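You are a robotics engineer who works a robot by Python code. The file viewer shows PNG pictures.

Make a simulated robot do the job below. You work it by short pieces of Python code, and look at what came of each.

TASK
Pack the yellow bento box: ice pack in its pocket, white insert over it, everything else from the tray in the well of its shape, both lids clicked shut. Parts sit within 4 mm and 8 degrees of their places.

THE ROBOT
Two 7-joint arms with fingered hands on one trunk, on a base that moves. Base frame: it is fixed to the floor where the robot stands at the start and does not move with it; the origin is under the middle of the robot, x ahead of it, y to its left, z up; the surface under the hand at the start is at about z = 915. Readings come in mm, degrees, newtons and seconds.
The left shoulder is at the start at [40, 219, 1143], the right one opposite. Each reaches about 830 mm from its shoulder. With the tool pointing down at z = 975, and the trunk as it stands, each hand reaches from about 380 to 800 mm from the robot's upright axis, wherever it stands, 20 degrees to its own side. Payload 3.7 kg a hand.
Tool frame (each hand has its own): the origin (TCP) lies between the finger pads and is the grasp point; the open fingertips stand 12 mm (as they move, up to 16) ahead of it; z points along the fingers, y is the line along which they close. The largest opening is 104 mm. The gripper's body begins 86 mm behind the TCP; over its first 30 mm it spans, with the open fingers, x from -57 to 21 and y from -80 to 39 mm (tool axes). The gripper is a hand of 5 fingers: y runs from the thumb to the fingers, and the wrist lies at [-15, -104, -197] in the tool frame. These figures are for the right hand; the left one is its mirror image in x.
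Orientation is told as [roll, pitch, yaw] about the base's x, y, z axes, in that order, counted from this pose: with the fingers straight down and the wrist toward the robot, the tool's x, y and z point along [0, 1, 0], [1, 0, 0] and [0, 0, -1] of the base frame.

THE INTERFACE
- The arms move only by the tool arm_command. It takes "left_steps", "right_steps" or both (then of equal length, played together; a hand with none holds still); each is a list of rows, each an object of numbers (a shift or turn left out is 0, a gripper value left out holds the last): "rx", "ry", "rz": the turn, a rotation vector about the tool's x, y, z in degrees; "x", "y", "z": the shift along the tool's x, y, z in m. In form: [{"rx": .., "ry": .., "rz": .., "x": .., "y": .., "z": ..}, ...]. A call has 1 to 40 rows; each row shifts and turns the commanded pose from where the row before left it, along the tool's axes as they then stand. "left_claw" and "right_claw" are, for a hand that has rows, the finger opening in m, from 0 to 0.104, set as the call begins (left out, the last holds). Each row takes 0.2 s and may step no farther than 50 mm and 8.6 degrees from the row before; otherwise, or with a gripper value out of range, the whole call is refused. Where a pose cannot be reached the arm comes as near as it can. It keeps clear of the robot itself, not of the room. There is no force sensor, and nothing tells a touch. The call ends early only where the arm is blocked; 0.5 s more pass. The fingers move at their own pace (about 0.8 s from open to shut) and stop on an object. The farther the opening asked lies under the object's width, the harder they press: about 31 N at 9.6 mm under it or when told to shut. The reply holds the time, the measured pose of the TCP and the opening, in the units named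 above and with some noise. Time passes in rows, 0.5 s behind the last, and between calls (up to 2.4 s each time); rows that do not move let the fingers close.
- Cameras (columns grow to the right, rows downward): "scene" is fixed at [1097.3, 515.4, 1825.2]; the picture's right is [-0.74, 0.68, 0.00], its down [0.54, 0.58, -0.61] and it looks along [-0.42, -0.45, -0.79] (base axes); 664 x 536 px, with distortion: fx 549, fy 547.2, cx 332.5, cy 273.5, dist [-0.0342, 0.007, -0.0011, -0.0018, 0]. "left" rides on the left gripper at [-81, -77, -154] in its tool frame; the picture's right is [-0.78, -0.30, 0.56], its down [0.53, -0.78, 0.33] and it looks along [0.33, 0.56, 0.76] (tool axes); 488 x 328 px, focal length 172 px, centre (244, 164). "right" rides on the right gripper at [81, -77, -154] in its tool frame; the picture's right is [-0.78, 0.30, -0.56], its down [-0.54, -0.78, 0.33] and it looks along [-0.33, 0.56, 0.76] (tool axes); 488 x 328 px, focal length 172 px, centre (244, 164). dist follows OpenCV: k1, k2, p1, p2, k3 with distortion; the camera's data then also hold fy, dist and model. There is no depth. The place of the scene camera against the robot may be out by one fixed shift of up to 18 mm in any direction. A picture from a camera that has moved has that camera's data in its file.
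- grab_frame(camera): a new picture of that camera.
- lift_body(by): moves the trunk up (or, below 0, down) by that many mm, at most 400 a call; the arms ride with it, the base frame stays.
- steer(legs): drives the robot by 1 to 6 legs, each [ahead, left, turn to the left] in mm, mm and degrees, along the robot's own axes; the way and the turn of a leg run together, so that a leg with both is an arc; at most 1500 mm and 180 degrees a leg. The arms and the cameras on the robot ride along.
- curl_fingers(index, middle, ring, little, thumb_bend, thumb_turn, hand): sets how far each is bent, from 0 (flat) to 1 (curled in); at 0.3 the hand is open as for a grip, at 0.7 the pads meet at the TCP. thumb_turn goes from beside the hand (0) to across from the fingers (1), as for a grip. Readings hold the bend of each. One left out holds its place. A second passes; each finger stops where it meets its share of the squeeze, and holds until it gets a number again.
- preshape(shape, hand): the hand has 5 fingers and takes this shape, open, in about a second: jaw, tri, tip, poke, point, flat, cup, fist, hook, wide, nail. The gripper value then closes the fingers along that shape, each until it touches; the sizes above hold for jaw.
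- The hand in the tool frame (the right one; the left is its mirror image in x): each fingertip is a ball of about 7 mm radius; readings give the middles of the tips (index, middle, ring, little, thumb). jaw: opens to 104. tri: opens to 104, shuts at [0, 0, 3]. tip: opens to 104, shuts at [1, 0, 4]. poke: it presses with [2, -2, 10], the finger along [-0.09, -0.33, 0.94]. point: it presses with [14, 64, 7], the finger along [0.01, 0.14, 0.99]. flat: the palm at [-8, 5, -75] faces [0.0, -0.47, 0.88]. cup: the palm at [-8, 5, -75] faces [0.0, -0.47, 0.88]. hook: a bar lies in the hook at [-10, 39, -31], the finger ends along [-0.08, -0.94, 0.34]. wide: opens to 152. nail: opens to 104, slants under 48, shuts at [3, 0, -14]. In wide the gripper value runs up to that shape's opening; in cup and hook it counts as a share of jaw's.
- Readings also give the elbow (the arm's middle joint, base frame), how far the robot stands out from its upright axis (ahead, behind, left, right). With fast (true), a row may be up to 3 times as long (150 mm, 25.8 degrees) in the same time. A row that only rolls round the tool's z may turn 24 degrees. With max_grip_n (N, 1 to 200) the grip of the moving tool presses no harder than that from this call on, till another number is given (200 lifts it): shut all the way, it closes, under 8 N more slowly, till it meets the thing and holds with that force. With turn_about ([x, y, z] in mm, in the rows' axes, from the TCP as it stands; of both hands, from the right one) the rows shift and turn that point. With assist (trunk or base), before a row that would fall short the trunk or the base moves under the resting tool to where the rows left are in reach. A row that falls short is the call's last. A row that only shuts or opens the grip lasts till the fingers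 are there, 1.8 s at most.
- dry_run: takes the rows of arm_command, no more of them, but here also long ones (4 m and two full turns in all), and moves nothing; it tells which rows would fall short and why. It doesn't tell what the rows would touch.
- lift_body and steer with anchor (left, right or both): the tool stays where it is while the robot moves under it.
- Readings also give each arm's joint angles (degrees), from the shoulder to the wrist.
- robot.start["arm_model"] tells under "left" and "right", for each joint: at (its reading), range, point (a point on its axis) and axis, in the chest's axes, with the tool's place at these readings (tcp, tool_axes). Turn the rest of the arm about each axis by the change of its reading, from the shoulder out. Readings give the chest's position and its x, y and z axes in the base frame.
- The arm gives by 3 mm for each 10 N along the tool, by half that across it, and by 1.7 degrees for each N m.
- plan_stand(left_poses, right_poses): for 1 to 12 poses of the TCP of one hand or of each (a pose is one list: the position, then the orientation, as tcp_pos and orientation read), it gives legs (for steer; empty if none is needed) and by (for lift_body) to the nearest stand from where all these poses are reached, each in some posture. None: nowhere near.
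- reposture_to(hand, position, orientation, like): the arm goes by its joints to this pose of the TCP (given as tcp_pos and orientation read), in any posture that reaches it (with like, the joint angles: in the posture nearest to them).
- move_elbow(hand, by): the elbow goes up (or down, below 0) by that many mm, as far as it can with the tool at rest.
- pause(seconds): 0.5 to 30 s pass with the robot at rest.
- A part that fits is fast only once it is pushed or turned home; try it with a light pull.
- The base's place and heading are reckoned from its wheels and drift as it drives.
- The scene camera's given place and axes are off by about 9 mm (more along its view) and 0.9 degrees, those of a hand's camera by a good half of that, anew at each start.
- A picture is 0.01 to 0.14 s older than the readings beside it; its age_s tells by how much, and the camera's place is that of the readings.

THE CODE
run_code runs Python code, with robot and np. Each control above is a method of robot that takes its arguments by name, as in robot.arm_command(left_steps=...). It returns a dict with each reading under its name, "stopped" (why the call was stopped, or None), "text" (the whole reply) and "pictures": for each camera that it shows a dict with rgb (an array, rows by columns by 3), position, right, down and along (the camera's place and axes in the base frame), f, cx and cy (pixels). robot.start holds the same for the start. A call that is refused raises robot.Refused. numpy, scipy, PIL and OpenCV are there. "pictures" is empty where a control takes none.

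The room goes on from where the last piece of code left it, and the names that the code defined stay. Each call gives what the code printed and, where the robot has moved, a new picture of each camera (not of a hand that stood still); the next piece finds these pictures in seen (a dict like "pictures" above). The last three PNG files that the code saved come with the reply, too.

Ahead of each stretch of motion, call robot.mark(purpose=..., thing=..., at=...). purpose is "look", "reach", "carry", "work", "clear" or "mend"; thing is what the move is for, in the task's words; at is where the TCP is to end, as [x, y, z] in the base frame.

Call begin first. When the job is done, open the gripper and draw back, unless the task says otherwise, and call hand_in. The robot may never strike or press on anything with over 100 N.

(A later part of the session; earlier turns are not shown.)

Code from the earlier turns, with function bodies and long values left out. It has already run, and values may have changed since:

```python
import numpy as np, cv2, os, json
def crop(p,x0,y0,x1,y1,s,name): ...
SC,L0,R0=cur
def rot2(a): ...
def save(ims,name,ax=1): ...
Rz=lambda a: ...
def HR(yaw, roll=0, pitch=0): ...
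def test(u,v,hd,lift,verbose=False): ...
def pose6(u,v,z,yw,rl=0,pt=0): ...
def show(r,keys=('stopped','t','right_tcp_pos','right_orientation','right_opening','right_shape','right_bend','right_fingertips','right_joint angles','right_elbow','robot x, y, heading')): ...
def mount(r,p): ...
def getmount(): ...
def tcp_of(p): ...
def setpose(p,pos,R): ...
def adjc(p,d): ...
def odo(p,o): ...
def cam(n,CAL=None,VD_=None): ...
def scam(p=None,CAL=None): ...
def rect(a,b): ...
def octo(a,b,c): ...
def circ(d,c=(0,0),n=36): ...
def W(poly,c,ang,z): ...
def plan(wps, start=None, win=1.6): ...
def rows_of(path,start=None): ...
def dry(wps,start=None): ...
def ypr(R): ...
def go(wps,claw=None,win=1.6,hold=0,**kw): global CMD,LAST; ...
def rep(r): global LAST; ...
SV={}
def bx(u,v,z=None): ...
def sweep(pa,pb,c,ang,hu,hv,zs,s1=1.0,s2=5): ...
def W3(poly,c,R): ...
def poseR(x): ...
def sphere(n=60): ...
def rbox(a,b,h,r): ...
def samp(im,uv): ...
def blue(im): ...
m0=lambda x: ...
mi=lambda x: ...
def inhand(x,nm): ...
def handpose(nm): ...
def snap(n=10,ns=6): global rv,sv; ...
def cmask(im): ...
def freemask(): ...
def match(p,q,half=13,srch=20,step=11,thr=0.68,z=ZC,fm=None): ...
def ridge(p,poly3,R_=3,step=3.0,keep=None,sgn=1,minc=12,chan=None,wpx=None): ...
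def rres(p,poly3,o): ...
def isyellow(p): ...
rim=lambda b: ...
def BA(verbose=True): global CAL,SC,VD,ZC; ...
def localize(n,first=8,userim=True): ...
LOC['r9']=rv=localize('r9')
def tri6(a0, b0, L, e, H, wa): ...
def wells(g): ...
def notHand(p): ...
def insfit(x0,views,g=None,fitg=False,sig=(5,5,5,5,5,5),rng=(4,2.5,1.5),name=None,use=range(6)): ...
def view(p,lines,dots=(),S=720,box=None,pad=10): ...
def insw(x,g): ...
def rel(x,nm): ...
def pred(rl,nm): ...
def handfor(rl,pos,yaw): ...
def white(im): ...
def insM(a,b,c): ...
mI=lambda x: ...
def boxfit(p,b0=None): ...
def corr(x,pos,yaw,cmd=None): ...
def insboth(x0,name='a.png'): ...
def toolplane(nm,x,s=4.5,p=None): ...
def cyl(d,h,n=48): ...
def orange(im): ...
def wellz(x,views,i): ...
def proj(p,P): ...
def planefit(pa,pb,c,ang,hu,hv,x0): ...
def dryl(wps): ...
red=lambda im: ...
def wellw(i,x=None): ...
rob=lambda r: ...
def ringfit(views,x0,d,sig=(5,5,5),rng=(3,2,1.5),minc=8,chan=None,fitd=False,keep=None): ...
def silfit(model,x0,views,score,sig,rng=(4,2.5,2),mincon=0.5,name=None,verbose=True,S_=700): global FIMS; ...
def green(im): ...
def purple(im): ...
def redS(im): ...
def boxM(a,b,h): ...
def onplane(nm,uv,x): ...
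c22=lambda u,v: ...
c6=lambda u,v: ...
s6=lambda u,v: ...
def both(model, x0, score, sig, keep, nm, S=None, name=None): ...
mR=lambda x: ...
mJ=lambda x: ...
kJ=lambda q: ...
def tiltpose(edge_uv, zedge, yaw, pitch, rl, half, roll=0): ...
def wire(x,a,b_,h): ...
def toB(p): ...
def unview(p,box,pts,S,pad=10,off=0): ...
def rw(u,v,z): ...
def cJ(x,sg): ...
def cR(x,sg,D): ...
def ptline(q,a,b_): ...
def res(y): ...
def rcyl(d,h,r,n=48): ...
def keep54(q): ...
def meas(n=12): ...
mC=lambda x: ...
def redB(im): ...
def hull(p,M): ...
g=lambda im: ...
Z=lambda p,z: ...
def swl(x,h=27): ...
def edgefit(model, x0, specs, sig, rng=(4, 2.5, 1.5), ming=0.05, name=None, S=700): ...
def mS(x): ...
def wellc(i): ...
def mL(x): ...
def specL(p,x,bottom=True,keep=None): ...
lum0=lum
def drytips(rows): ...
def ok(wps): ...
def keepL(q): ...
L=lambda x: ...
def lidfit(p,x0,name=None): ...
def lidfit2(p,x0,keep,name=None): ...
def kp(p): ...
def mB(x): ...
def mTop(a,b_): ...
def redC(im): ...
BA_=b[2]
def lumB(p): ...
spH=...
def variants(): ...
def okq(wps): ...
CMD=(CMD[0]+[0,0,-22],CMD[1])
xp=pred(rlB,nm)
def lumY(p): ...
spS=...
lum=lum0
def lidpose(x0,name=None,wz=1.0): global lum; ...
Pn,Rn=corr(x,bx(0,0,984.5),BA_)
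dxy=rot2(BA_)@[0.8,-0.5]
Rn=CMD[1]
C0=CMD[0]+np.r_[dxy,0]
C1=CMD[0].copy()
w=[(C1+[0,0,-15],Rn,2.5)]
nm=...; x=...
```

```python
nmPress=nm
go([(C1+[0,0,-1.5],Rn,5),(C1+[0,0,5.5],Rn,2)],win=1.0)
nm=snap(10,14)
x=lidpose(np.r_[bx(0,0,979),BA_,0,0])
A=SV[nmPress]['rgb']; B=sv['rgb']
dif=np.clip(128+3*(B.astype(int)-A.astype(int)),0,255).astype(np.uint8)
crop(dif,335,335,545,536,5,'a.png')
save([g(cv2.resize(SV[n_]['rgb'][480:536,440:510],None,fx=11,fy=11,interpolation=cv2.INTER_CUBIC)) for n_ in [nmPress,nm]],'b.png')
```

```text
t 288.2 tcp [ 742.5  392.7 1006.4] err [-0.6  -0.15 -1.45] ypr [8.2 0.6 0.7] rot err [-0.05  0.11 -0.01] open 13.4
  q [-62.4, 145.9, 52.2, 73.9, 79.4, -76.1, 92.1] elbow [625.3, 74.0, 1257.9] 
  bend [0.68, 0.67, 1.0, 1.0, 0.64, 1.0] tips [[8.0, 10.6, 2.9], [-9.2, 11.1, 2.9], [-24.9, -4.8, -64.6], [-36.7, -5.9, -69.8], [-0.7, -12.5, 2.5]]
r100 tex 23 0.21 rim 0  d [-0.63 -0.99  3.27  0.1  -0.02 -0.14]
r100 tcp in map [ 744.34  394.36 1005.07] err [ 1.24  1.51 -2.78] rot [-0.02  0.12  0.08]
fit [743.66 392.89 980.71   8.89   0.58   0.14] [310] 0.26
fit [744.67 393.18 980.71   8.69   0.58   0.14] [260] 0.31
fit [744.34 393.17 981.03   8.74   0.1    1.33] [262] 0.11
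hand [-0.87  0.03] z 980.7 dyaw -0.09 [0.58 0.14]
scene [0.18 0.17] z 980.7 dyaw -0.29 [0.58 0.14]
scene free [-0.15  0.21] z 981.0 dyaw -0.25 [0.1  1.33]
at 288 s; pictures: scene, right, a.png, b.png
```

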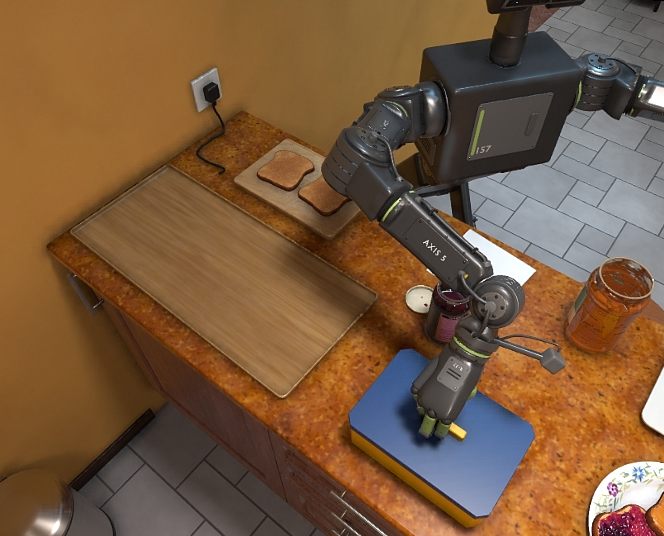

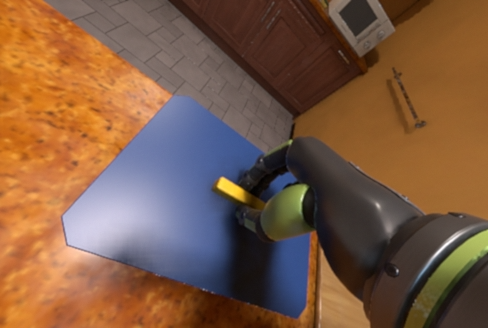

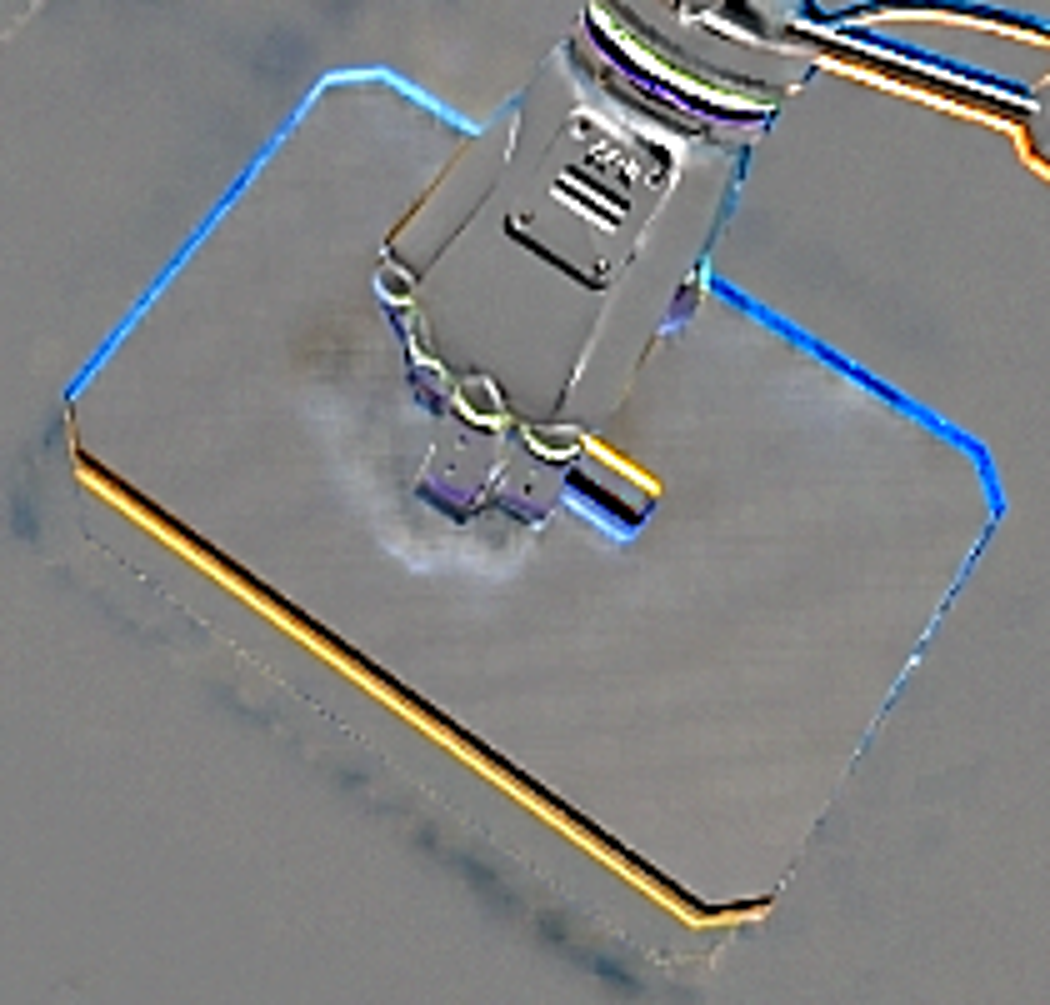

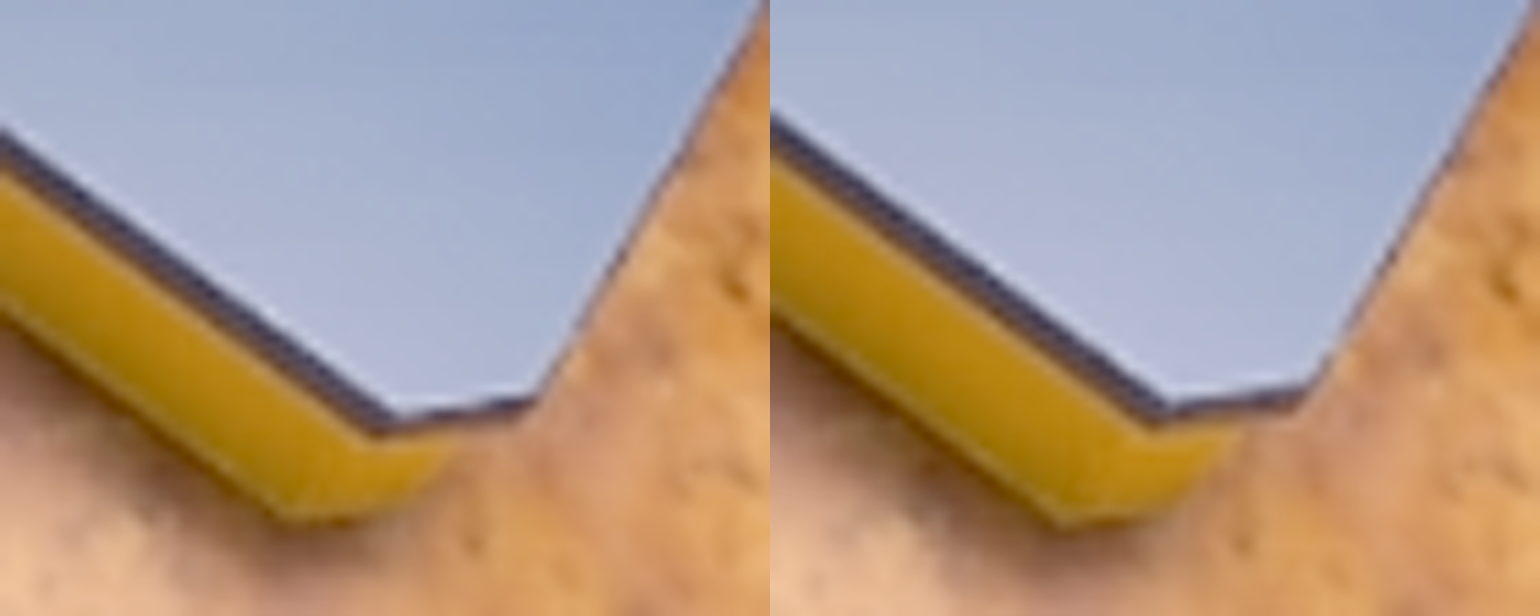

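```python
robot.mark(purpose='mend',thing='blue lid',at=[float(v) for v in bx(0,0,997)])
print(ypr(Rn))
Rn2=HR(8.38,0.2,0.8)
w=[(C1+[0,0,12],Rn2,4)]
go(w,win=1.0)
nm=snap(8,10); x=lidpose(np.r_[bx(0,0,987.5),BA_,0,0])
```

```text
[8.21 0.57 0.82]
t 289.3 tcp [ 743.   392.5 1011.7] err [-0.1  -0.35 -2.65] ypr [8.2 0.4 1. ] rot err [-0.17 -0.23 -0.18] open 13.4
  q [-61.7, 145.6, 52.2, 74.3, 79.3, -76.3, 92.0] elbow [623.6, 73.1, 1262.7] 
  bend [0.68, 0.67, 1.0, 1.0, 0.64, 1.0] tips [[8.0, 10.6, 2.9], [-9.2, 11.1, 2.9], [-24.9, -4.8, -64.6], [-36.7, -5.9, -69.8], [-0.7, -12.5, 2.5]]
r101 tex 22 0.15 rim 0  d [-1.31 -1.31  1.25  0.11 -0.09 -0.1 ]
r101 tcp in map [ 745.29  393.51 1011.17] err [ 2.19  0.66 -3.18] rot [-0.15 -0.31 -0.1 ]
fit [744.79 392.09 987.03   8.92   0.77  -0.06] [310] 0.25
fit [745.94 392.37 987.03   8.8    0.77  -0.06] [261] 0.28
fit [745.61 392.33 987.21   8.84   0.39   1.  ] [261] 0.13
hand [ 0.13 -0.93] z 987.0 dyaw -0.07 [ 0.77 -0.06]
scene [ 1.3  -0.84] z 987.0 dyaw -0.19 [ 0.77 -0.06]
scene free [ 0.97 -0.82] z 987.2 dyaw -0.15 [0.39 1.  ]
at 289 s; pictures: scene, right
```

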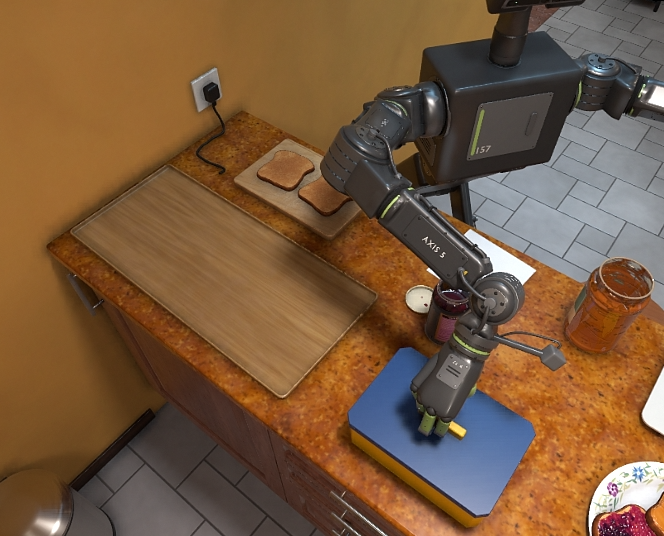

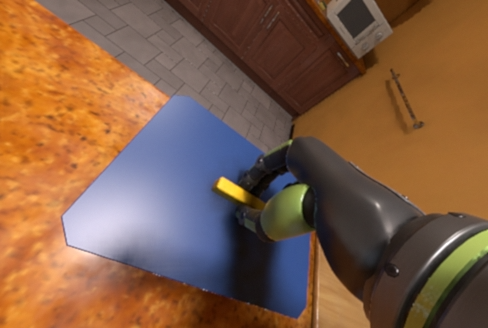

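```python
dxy=rot2(BA_)@[-0.6,0.6]; Rn2=Rz(0.15)@Rn2; C2=C1+np.r_[dxy,0]
go([(C2+[0,0,9],Rn2,2),(C2+[0,0,-2.5],Rn2,3)],win=1.0)
nm=snap(10,14); nmSeat=nm; x=lidpose(np.r_[bx(0,0,975.5),BA_,0,0])
print([k for k in LAST if 'reach' in k or 'block' in k])
ok([(C2+[0,0,-24],Rn2,3)])
```

```text
t 291.0 tcp [ 744.1  392.6 1000.6] err [ 1.69 -0.75  0.75] ypr [8.7 0.4 0.9] rot err [-0.18 -0.13  0.17] open 13.4
  q [-62.9, 145.7, 51.8, 74.4, 78.7, -74.9, 92.6] elbow [626.6, 74.8, 1258.9] 
  bend [0.68, 0.67, 1.0, 1.0, 0.64, 1.0] tips [[8.0, 10.6, 2.9], [-9.2, 11.1, 2.9], [-24.9, -4.8, -64.6], [-36.7, -5.9, -69.8], [-0.7, -12.5, 2.5]]
r102 tex 23 0.21 rim 0  d [-0.88 -0.98  1.85  0.09 -0.03 -0.14]
r102 tcp in map [745.3  395.17 999.13] err [ 2.89  1.82 -0.72] rot [-0.18 -0.27  0.34]
fit [744.64 393.47 975.4    9.26   0.25   0.39] [311] 0.24
fit [745.3  393.72 975.4    9.01   0.25   0.4 ] [259] 0.25
fit [744.92 393.65 975.     9.04  -0.09   1.19] [260] 0.12
hand [0.19 0.45] z 975.4 dyaw 0.27 [0.25 0.39]
scene [0.89 0.6 ] z 975.4 dyaw 0.02 [0.25 0.4 ]
scene free [0.5  0.59] z 975.0 dyaw 0.06 [-0.09  1.19]
[]
9 rows; every row is in reach
at 291 s; pictures: scene, right
```

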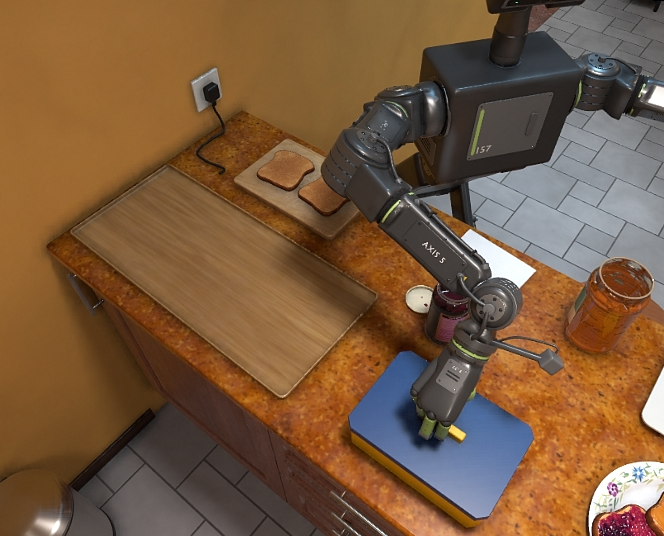

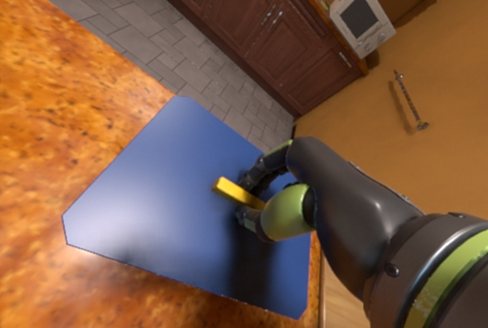

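```python
go([(C2+[0,0,-19.5],Rn2,3)],win=1.0,hold=1)
nm=snap(10,14); x=lidpose(np.r_[bx(0,0,974),BA_,0,0])
print([k for k in LAST if 'reach' in k or 'block' in k])
A=SV[nmSeat]['rgb']; B=sv['rgb']
dif=np.clip(128+3*(B.astype(int)-A.astype(int)),0,255).astype(np.uint8)
crop(dif,335,335,545,536,5,'a.png')
```

```text
t 292.6 tcp [740.9 393.8 999. ] err [-1.51  0.45 16.15] ypr [ 8.6 -0.4  1.3] rot err [ 0.67 -0.41  0.08] open 13.6
  q [-63.5, 145.8, 51.7, 74.1, 78.3, -74.2, 93.3] elbow [629.6, 75.6, 1255.6] 
  bend [0.67, 0.67, 1.0, 1.0, 0.65, 1.0] tips [[7.9, 12.4, 4.4], [-9.9, 12.1, 3.4], [-24.9, -4.8, -64.6], [-36.7, -5.9, -69.8], [-0.7, -11.6, 2.5]]
r103 tex 23 0.21 rim 0  d [-0.84 -0.99  1.77  0.02 -0.04 -0.07]
r103 tcp in map [743.63 395.48 997.72] err [ 1.22  2.13 14.87] rot [ 0.62 -0.36  0.19]
fit [744.16 393.54 974.27   9.21   0.28   0.29] [309] 0.23
fit [745.13 394.06 974.27   8.97   0.28   0.29] [259] 0.25
fit [744.65 393.96 973.73   9.    -0.1    1.22] [259] 0.11
hand [-0.26  0.6 ] z 974.3 dyaw 0.23 [0.28 0.29]
scene [0.77 0.96] z 974.3 dyaw -0.02 [0.28 0.29]
scene free [0.28 0.94] z 973.7 dyaw 0.01 [-0.1   1.22]
[]
at 293 s; pictures: scene, a.png
```

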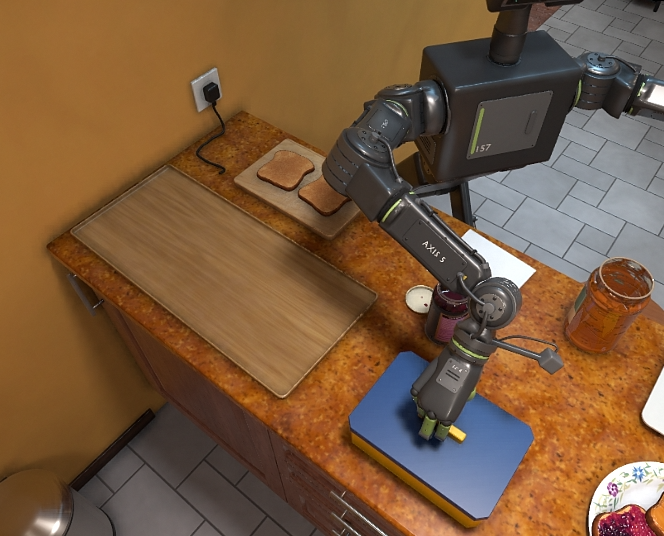

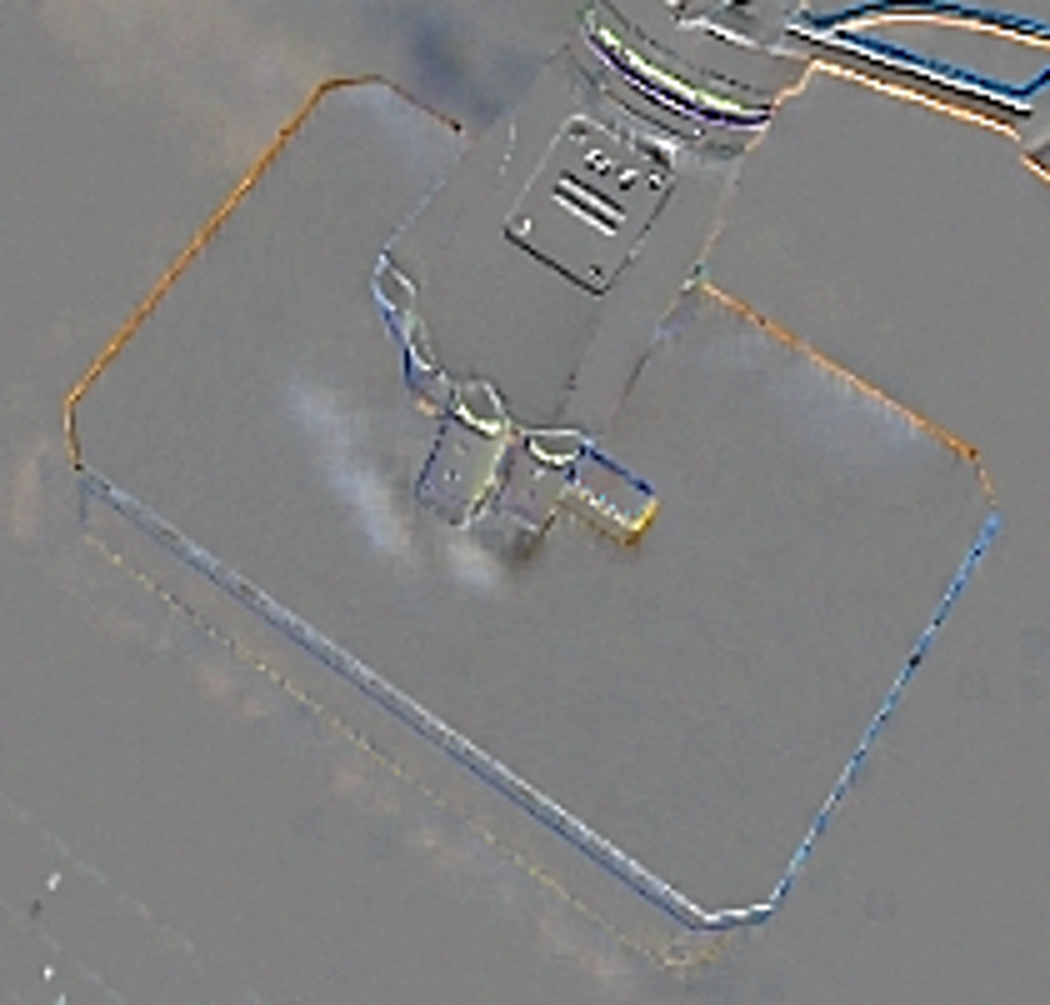

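```python
nmPress2=nm
go([(C2+[0,0,-1.5],Rn2,5)],win=1.0)
nm=snap(10,20); nmN=nm; x=lidpose(np.r_[bx(0,0,975),BA_,0,0])
def lidshift(n0,n1):
    global lum
    lum=lumY; o=[]
    for n_ in (n0,n1):
        y=edgefit(mB,np.r_[bx(0,0,975),BA_,0,0],[(SV[n_],spS)],[9,9,.001,5,.001,.001],rng=(3,2,1.5)); o.append(np.r_[toB(y[:3]),y[3]])
    lum=lum0
    print(n0,'->',n1,'apparent shift u,v,yaw',o[1]-o[0],' as rise: %.2f'%(-(o[1]-o[0])[0]/0.44))
for n_ in ('r98',nmPress,'r100',nmPress2,nmN): lidshift(nmSeat,n_)
```

```text
t 294.0 tcp [743.3 394.3 999.5] err [ 0.89  0.95 -1.35] ypr [8.6 0.3 0.8] rot err [-0.1  -0.01  0.07] open 12.9
  q [-62.9, 145.9, 51.6, 74.2, 79.0, -74.8, 92.7] elbow [625.1, 75.7, 1257.8] 
  bend [0.67, 0.67, 1.0, 1.0, 0.65, 1.0] tips [[8.8, 11.4, 3.0], [-9.9, 12.1, 3.4], [-24.9, -4.8, -64.6], [-36.7, -5.9, -69.8], [-0.1, -12.8, 1.8]]
r104 tex 22 0.18 rim 0  d [-0.87 -1.88  1.48  0.12 -0.05 -0.03]
r104 tcp in map [744.45 395.63 998.32] err [ 2.04  2.28 -2.53] rot [-0.13 -0.18  0.25]
fit [744.13 393.75 974.16   9.22   0.25   0.05] [309] 0.26
fit [745.2  394.09 974.16   8.99   0.25   0.05] [259] 0.26
fit [744.71 394.01 973.87   8.99  -0.07   1.19] [259] 0.11
hand [-0.26  0.81] z 974.2 dyaw 0.23 [0.25 0.05]
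scene [0.85 0.98] z 974.2 dyaw -0.00 [0.25 0.05]
scene free [0.35 0.97] z 973.9 dyaw 0.01 [-0.07  1.19]
fit [745.36 393.72 975.     9.08  -0.     0.  ] [259] 0.22
fit [744.6  392.63 975.     8.96  -0.     0.  ] [258] 0.39
r102 -> r98 apparent shift u,v,yaw [-0.92 -0.96 -0.13]  as rise: 2.09
fit [745.36 393.72 975.     9.08  -0.     0.  ] [259] 0.22
fit [744.72 393.33 975.     9.04   0.     0.  ] [258] 0.23
r102 -> r99 apparent shift u,v,yaw [-0.69 -0.29 -0.04]  as rise: 1.58
fit [745.36 393.72 975.     9.08  -0.     0.  ] [259] 0.22
fit [742.96 393.06 975.     8.76  -0.     0.  ] [221] 0.21
r102 -> r100 apparent shift u,v,yaw [-2.47 -0.28 -0.32]  as rise: 5.62
fit [745.36 393.72 975.     9.08  -0.     0.  ] [259] 0.22
fit [745.49 394.17 975.     9.04   0.     0.  ] [259] 0.34
r102 -> r103 apparent shift u,v,yaw [ 0.2   0.42 -0.04]  as rise: -0.45
fit [745.36 393.72 975.     9.08  -0.     0.  ] [259] 0.22
fit [745.49 394.2  975.     9.04   0.     0.  ] [259] 0.34
r102 -> r104 apparent shift u,v,yaw [ 0.2   0.45 -0.05]  as rise: -0.46
at 294 s; pictures: scene
```

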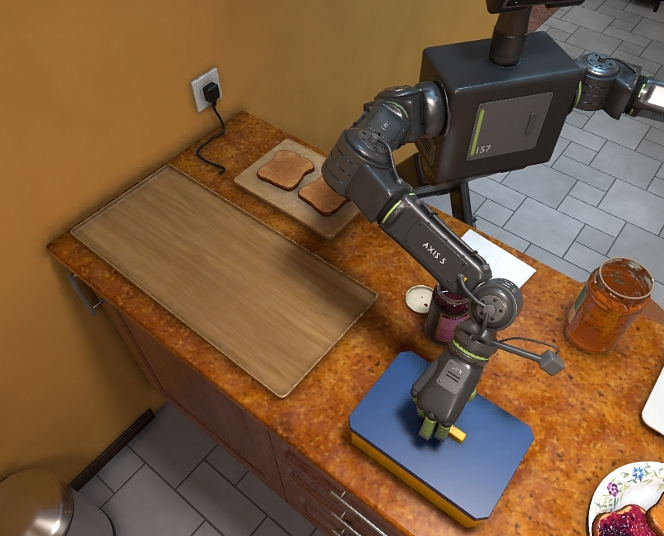

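```python
robot.mark(purpose='work',thing='blue lid',at=[float(v) for v in bx(0,0,1001)])
go([(C2+[0,0,1.8],Rn2,1.5)],win=1.0)
nm=snap(10,20); x=lidpose(np.r_[bx(0,0,976),BA_,0,0]); lidshift(nmN,nm)
A=SV[nmN]['rgb']; B=sv['rgb']
dif=np.clip(128+4*(B.astype(int)-A.astype(int)),0,255).astype(np.uint8)
crop(dif,335,335,545,536,5,'a.png')
```

```text
t 294.9 tcp [ 743.4  392.7 1000.5] err [ 0.99 -0.65 -3.65] ypr [8.6 0.4 0.8] rot err [-0.2  -0.03  0.07] open 12.5
  q [-62.5, 145.8, 51.5, 74.8, 79.0, -75.1, 92.9] elbow [625.9, 76.1, 1259.7] 
  bend [0.67, 0.67, 1.0, 1.0, 0.65, 1.0] tips [[8.5, 10.7, 4.2], [-9.9, 12.1, 3.4], [-24.9, -4.8, -64.6], [-36.7, -5.9, -69.8], [-0.1, -12.8, 1.8]]
r105 tex 23 0.2 rim 0  d [-0.2  -1.61  1.39  0.09  0.01 -0.06]
r105 tcp in map [744.47 395.37 999.09] err [ 2.05  2.02 -5.06] rot [-0.24 -0.04  0.3 ]
fit [744.25 393.78 974.26   9.22   0.25   0.31] [309] 0.24
fit [745.09 394.09 974.26   8.97   0.25   0.32] [259] 0.26
fit [744.7  394.01 973.88   8.99  -0.06   1.19] [259] 0.12
hand [-0.15  0.82] z 974.3 dyaw 0.24 [0.25 0.31]
scene [0.74 1.  ] z 974.3 dyaw -0.02 [0.25 0.32]
scene free [0.33 0.99] z 973.9 dyaw 0.01 [-0.06  1.19]
fit [745.49 394.2  975.     9.04   0.     0.  ] [259] 0.34
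fit [745.47 394.21 975.     9.04   0.     0.  ] [259] 0.36
r104 -> r105 apparent shift u,v,yaw [-0.02  0.01  0.  ]  as rise: 0.05
at 295 s; pictures: scene, a.png
```

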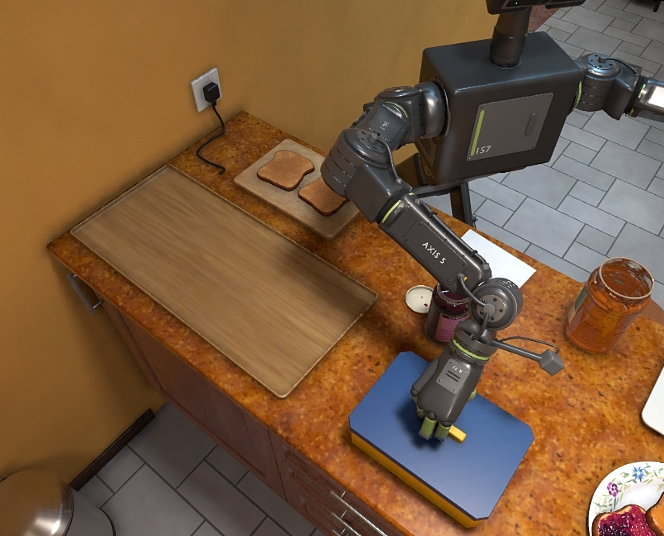

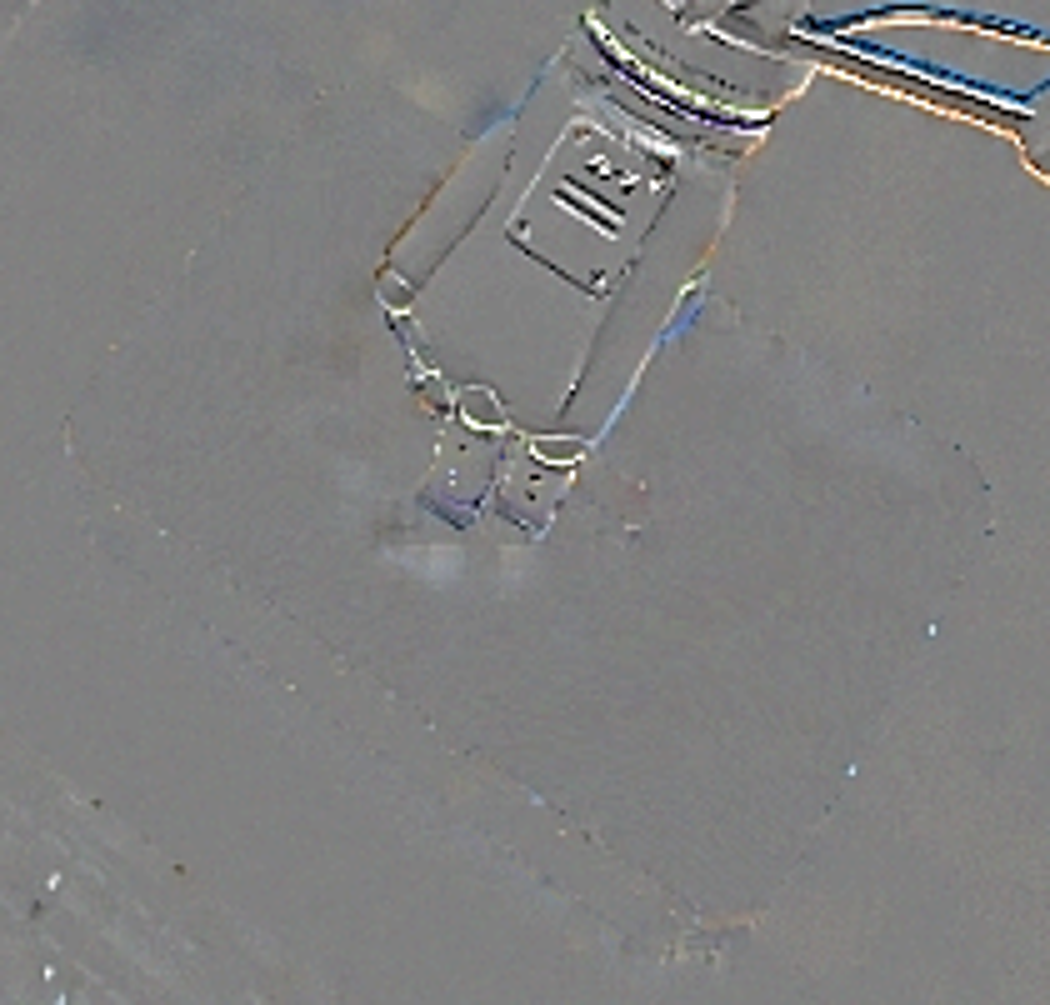

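```python
go([(C2+[0,0,4.6],Rn2,1.4)],win=1.0)
nm=snap(10,20); x=lidpose(np.r_[bx(0,0,976),BA_,0,0]); lidshift(nmN,nm)
A=SV[nmN]['rgb']; B=sv['rgb']
dif=np.clip(128+4*(B.astype(int)-A.astype(int)),0,255).astype(np.uint8)
crop(dif,335,335,545,536,5,'a.png')
```

```text
t 295.8 tcp [ 742.1  394.1 1002. ] err [-0.31  0.75 -4.95] ypr [8.6 0.3 0.9] rot err [-0.08 -0.11  0.07] open 10.1
  q [-62.2, 145.8, 51.6, 74.7, 79.1, -75.2, 92.7] elbow [625.4, 73.1, 1261.5] 
  bend [0.66, 0.67, 1.0, 1.0, 0.65, 1.0] tips [[9.1, 10.5, 4.4], [-8.7, 12.1, 3.8], [-24.9, -4.8, -64.6], [-36.7, -5.9, -69.8], [-0.1, -12.8, 1.8]]
r106 tex 23 0.19 rim 0  d [-0.11 -1.29  2.48  0.09  0.02 -0.1 ]
r106 tcp in map [ 744.56  395.35 1001.94] err [ 2.15  2.   -5.01] rot [-0.13 -0.08  0.21]
fit [744.01 393.39 976.84   9.53  -0.95   0.38] [308] 0.29
fit [745.37 394.19 976.84   9.26  -0.95   0.38] [261] 0.32
fit [744.76 394.03 975.78   9.23  -1.04   1.23] [260] 0.11
hand [-0.44  0.48] z 976.8 dyaw 0.54 [-0.95  0.38]
scene [1.03 1.05] z 976.8 dyaw 0.27 [-0.95  0.38]
scene free [0.4  0.99] z 975.8 dyaw 0.24 [-1.04  1.23]
fit [745.49 394.2  975.     9.04   0.     0.  ] [259] 0.34
fit [744.97 393.98 975.     9.05  -0.     0.  ] [256] 0.45
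r104 -> r106 apparent shift u,v,yaw [-0.55 -0.13  0.01]  as rise: 1.25
at 296 s; pictures: scene, a.png
```

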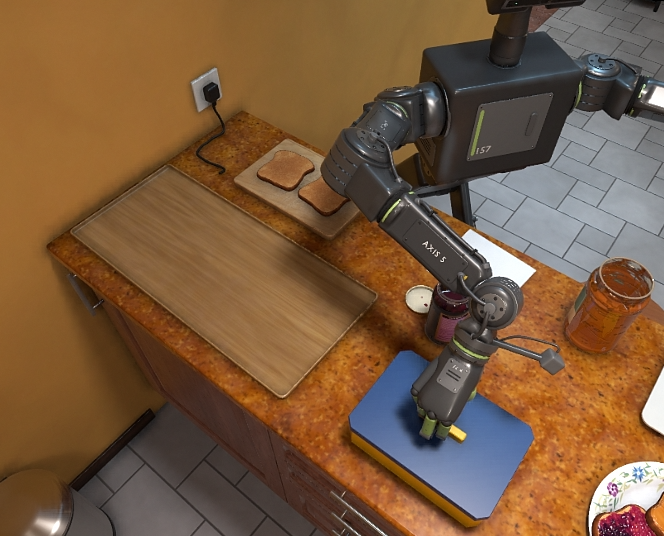

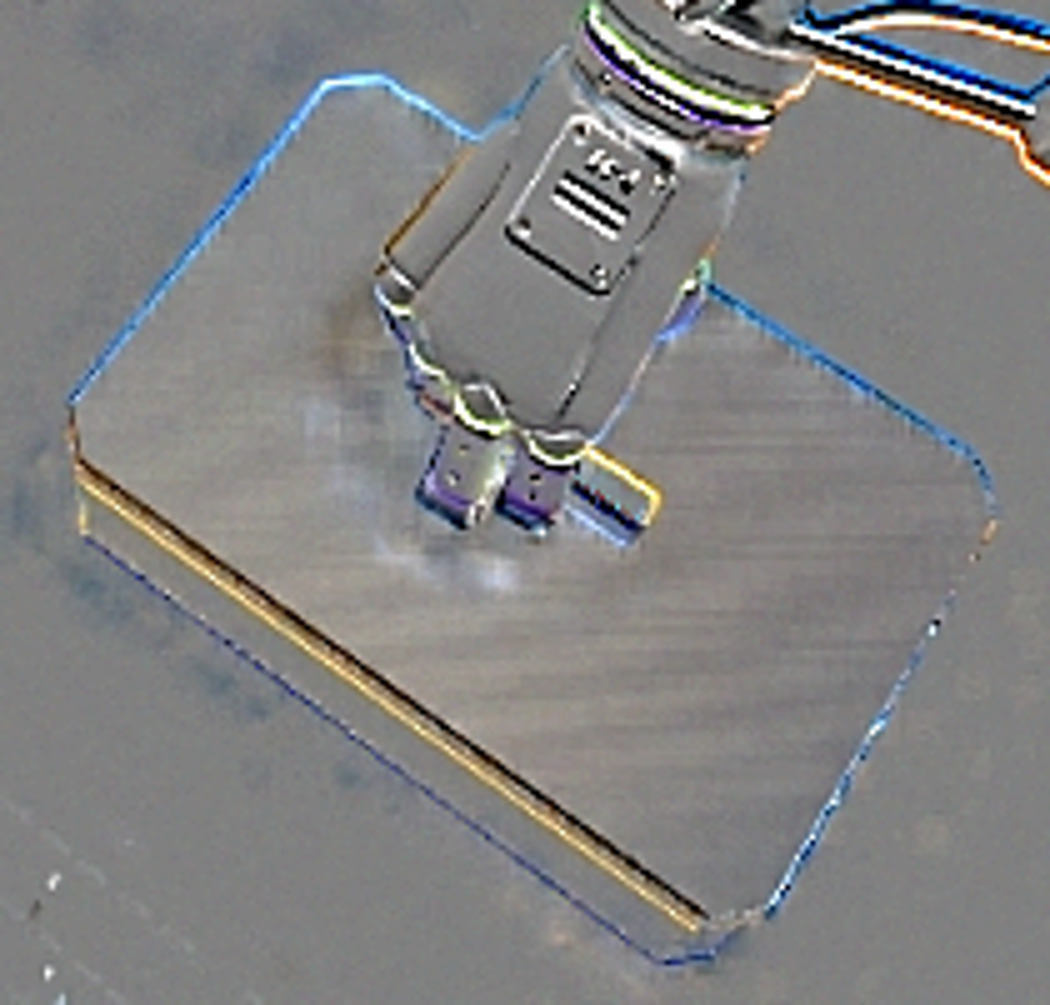

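```python
def prof(n_,v0,v1):
    p=SV[n_]; zs=np.arange(900,1000,0.5); vs=np.arange(v0,v1,1.0)
    Pw=np.array([[bx(83.5,v,z) for v in vs] for z in zs]); uv=proj(p,Pw.reshape(-1,3)).reshape(len(zs),len(vs),2).astype(np.float32)
    im=cv2.remap(p['rgb'].astype(np.float32),uv[...,0],uv[...,1],cv2.INTER_CUBIC).mean(1)
    yel=(im[:,1]-im[:,2])/(im.sum(1)+10)
    gr=np.gradient(yel); lo=(zs<935); hi=(zs>950)&(zs<985)
    f=lambda m,s:(lambda w:(w*zs[m]).sum()/w.sum())(np.clip(s*gr[m]-0.5*(s*gr[m]).max(),0,None))
    return f(lo,1),f(hi,-1)
for v0,v1 in ((-105,-70),(-20,20),(70,105)):
    print(v0,v1,[(n_,np.round(prof(n_,v0,v1),1).tolist()) for n_ in ('r99','r100','r104','r105','r106')])
save([g(cv2.resize(SV[n_]['rgb'][410:470,340:400],None,fx=11,fy=11,interpolation=cv2.INTER_CUBIC)) for n_ in [nmN,nm]],'b.png')
```

```text
-105 -70 [('r99', [918.6, 968.9]), ('r100', [917.3, 975.5]), ('r104', [918.9, 965.9]), ('r105', [917.4, 966.0]), ('r106', [923.5, 968.1])]
-20 20 [('r99', [912.9, 968.9]), ('r100', [912.9, 974.7]), ('r104', [913.6, 966.2]), ('r105', [912.5, 966.2]), ('r106', [916.6, 967.8])]
70 105 [('r99', [909.5, 968.7]), ('r100', [911.1, 973.6]), ('r104', [909.9, 965.8]), ('r105', [909.1, 965.8]), ('r106', [911.6, 967.5])]
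at 296 s; pictures: b.png
```

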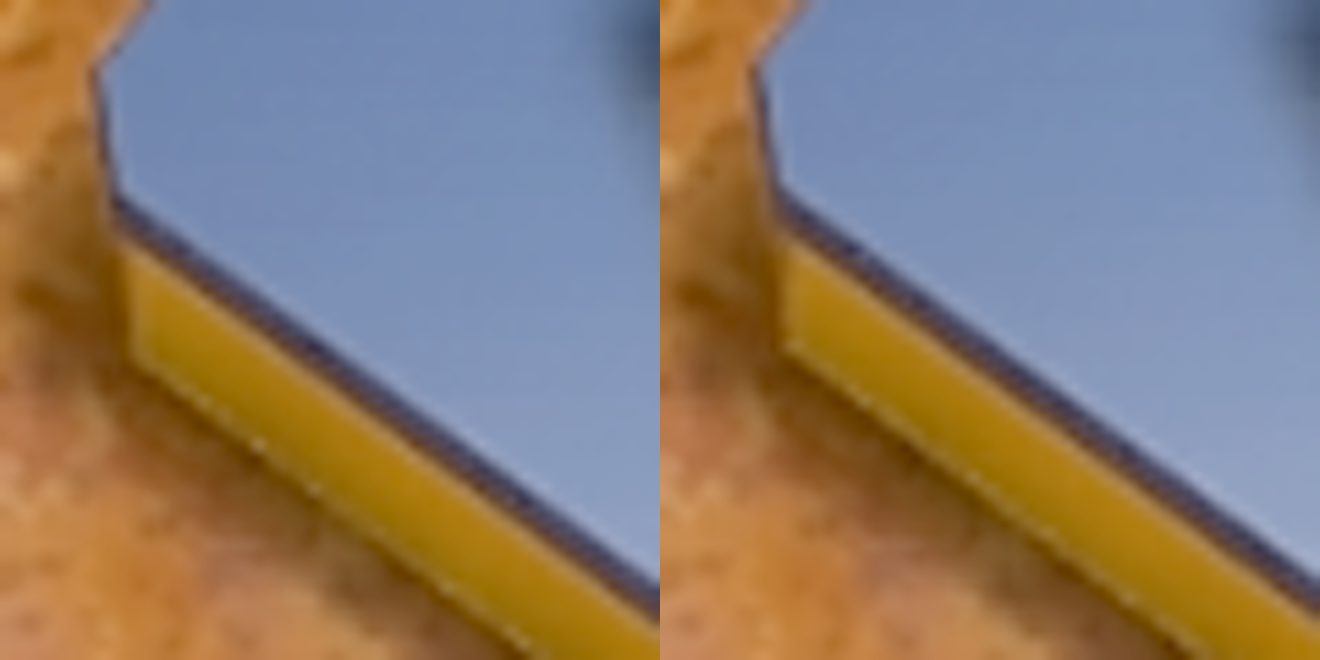

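```python
robot.mark(purpose='work',thing='blue lid',at=[float(v) for v in bx(0,0,998.5)])
go([(C2+[0,0,-2.0],Rn2,2)],win=1.0)
end=C2+[10,-110,125]
w=[(C2+[0,0,0],Rn2,1.2),(C2+[0,0,50],Rn2,18),(end,HR(9),28)]
robot.mark(purpose='clear',thing='blue lid',at=[float(v) for v in end])
if ok(w): go(w,claw=90)
nm=snap(10,20)
crop(sv,0,0,664,536,2,'a.png'); crop(sv,335,335,545,536,5,'b.png')
lidshift(nmN,nm)
for v0,v1 in ((-105,-70),(-20,20),(70,105)): print([(n_,np.round(prof(n_,v0,v1),1).tolist()) for n_ in ('r99','r104',nm)])
```

```text
t 297.1 tcp [743.4 392.7 999.7] err [ 0.99 -0.65 -0.65] ypr [8.5 0.2 1. ] rot err [ 0.03 -0.2  -0.03] open 10.0
  q [-62.7, 145.8, 51.4, 74.5, 78.9, -74.8, 92.9] elbow [626.1, 72.1, 1257.1] 
  bend [0.66, 0.67, 1.0, 1.0, 0.65, 1.0] tips [[9.1, 10.5, 4.4], [-8.1, 12.3, 2.6], [-24.9, -4.8, -64.6], [-36.7, -5.9, -69.8], [-1.1, -13.4, 2.0]]
11 rows; every row is in reach
t 300.8 tcp [ 753.1  282.7 1126.8] err [ 0.69 -0.65 -0.55] ypr [ 9.1 -0.   0.3] rot err [ 0.05 -0.3   0.1 ] open 89.8
  q [-41.3, 129.6, 52.2, 89.6, 81.5, -88.2, 82.3] elbow [642.7, -41.9, 1298.0] 
  bend [0.35, 0.36, 0.95, 0.96, 0.35, 0.98] tips [[9.4, 51.9, 4.1], [-7.3, 51.2, 4.0], [-25.4, -7.2, -55.2], [-37.3, -7.6, -61.8], [-0.2, -53.3, 2.4]]
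r107 tex 170 0.13 rim 0  d [ 1.59 -0.15 -0.    0.04 -0.1   0.1 ]
r107 tcp in map [ 753.74  282.9  1127.75] err [ 1.33 -0.45  0.4 ] rot [ 0.14 -0.34  0.23]
fit [745.49 394.2  975.     9.04   0.     0.  ] [259] 0.34
fit [746.41 393.31 975.    10.     0.     0.  ] [260] 0.38
r104 -> r107 apparent shift u,v,yaw [ 0.77 -1.02  0.97]  as rise: -1.74
[('r99', [918.6, 968.9]), ('r104', [918.9, 965.9]), ('r107', [910.6, 959.5])]
[('r99', [912.9, 968.9]), ('r104', [913.6, 966.2]), ('r107', [909.6, 963.8])]
[('r99', [909.5, 968.7]), ('r104', [909.9, 965.8]), ('r107', [912.0, 968.1])]
at 301 s; pictures: scene, right, a.png, b.png
```

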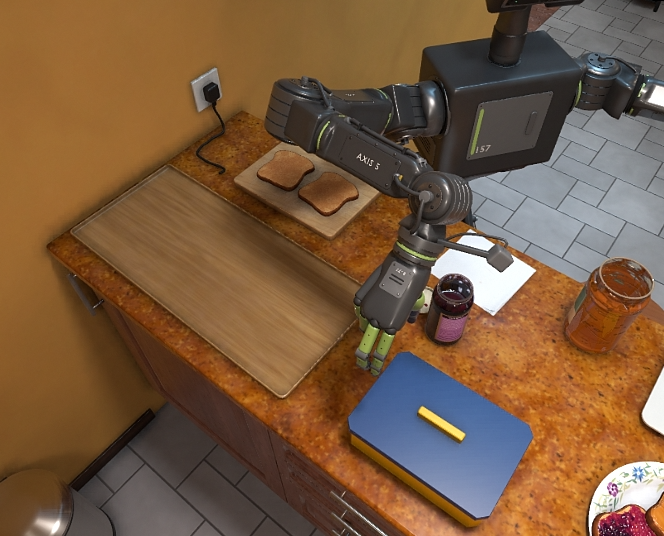

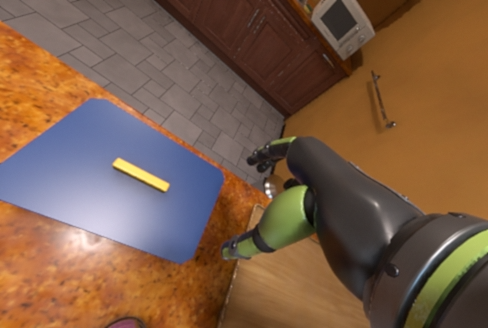

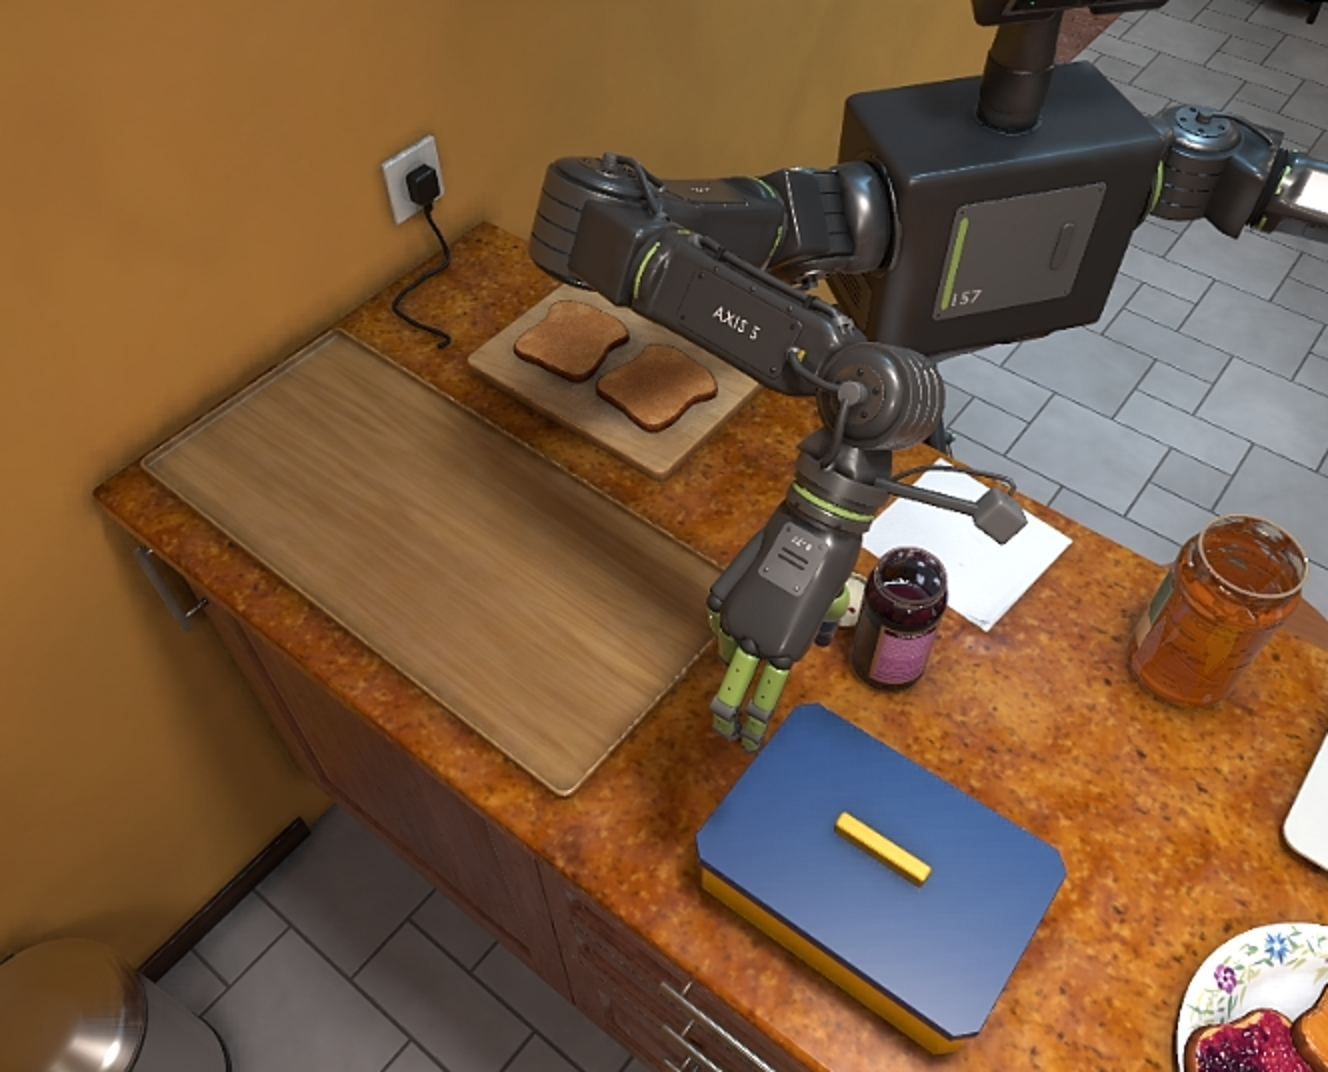

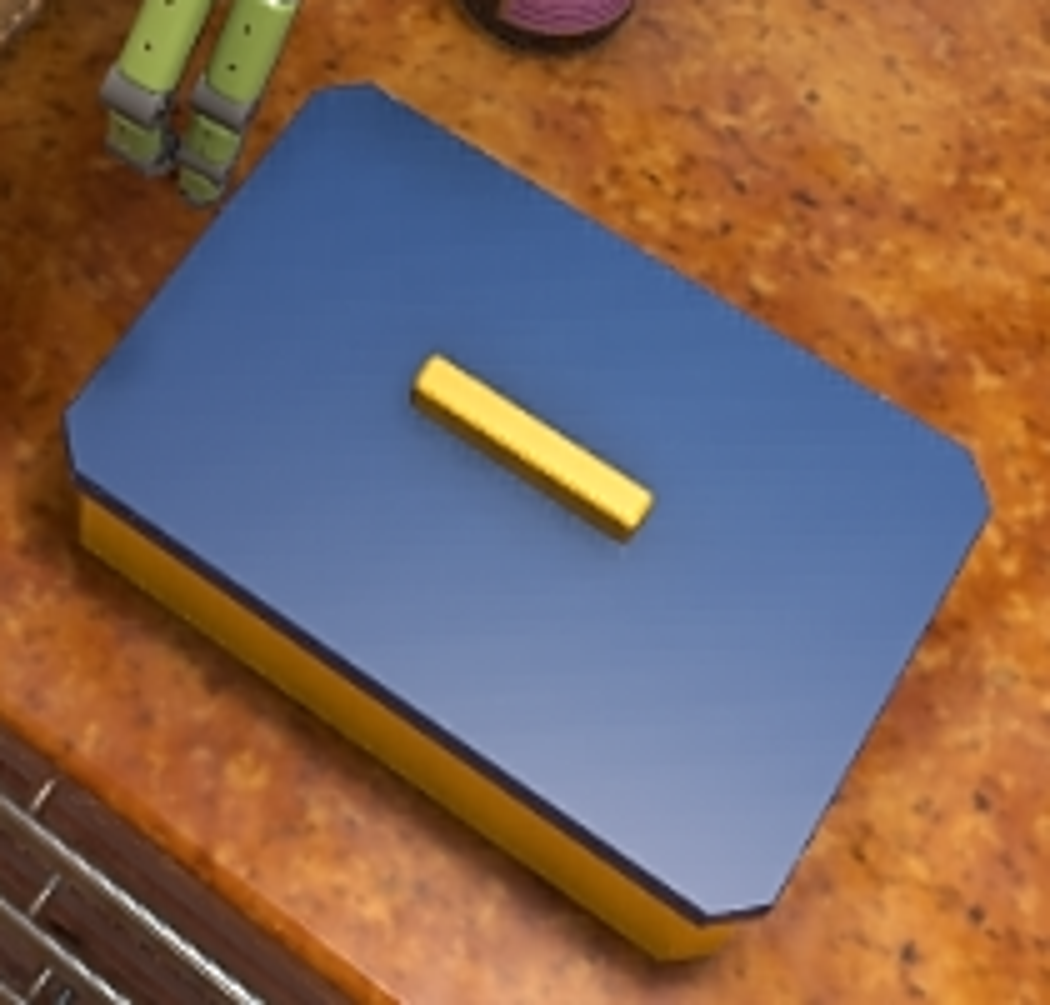

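```python
lum=lumY
x0=np.r_[bx(0.8,0,974),BA_+1,0,0]
spH2=[('tF',.05,.95,2),('tF+',.2,.8,2),('tF-',.2,.8,2),('tR',.05,.95,2),('tN-',.2,.8,2),('tN',.45,.95,2) if False else ('tN',.03,.5,2),('tL',.5,.95,2)]
spS2=[('tR',.05,.95,2),('tN-',.2,.8,2),('tN',.03,.97,2),('tN+',.2,.8,2),('tL',.05,.95,2),('bF',.03,.97,2),('bF+',.2,.8,2)]
a=edgefit(mB,x0,[(rv,spH2)],[5,5,5,5,5,5],rng=(3,2,1.5),name='a.png',S=700)
y=edgefit(mB,x0,[(sv,spS2)],[9,9,9,5,5,5],rng=(2.5,1.5))
lum=lum0
print(toB(a[:3]),toB(y[:3]))
S0=SC['rgb'] if isinstance(SC,dict) else SC
save([S0,sv['rgb']],'b.png')
```

```text
fit [744.96 392.36 974.74   9.76  -0.31  -1.39] [255] 0.22
fit [745.71 393.12 973.92   9.91   0.22   1.05] [305] 0.13
[ 0.34 -0.69] [ 1.2  -0.06]
at 301 s; pictures: a.png, b.png
```

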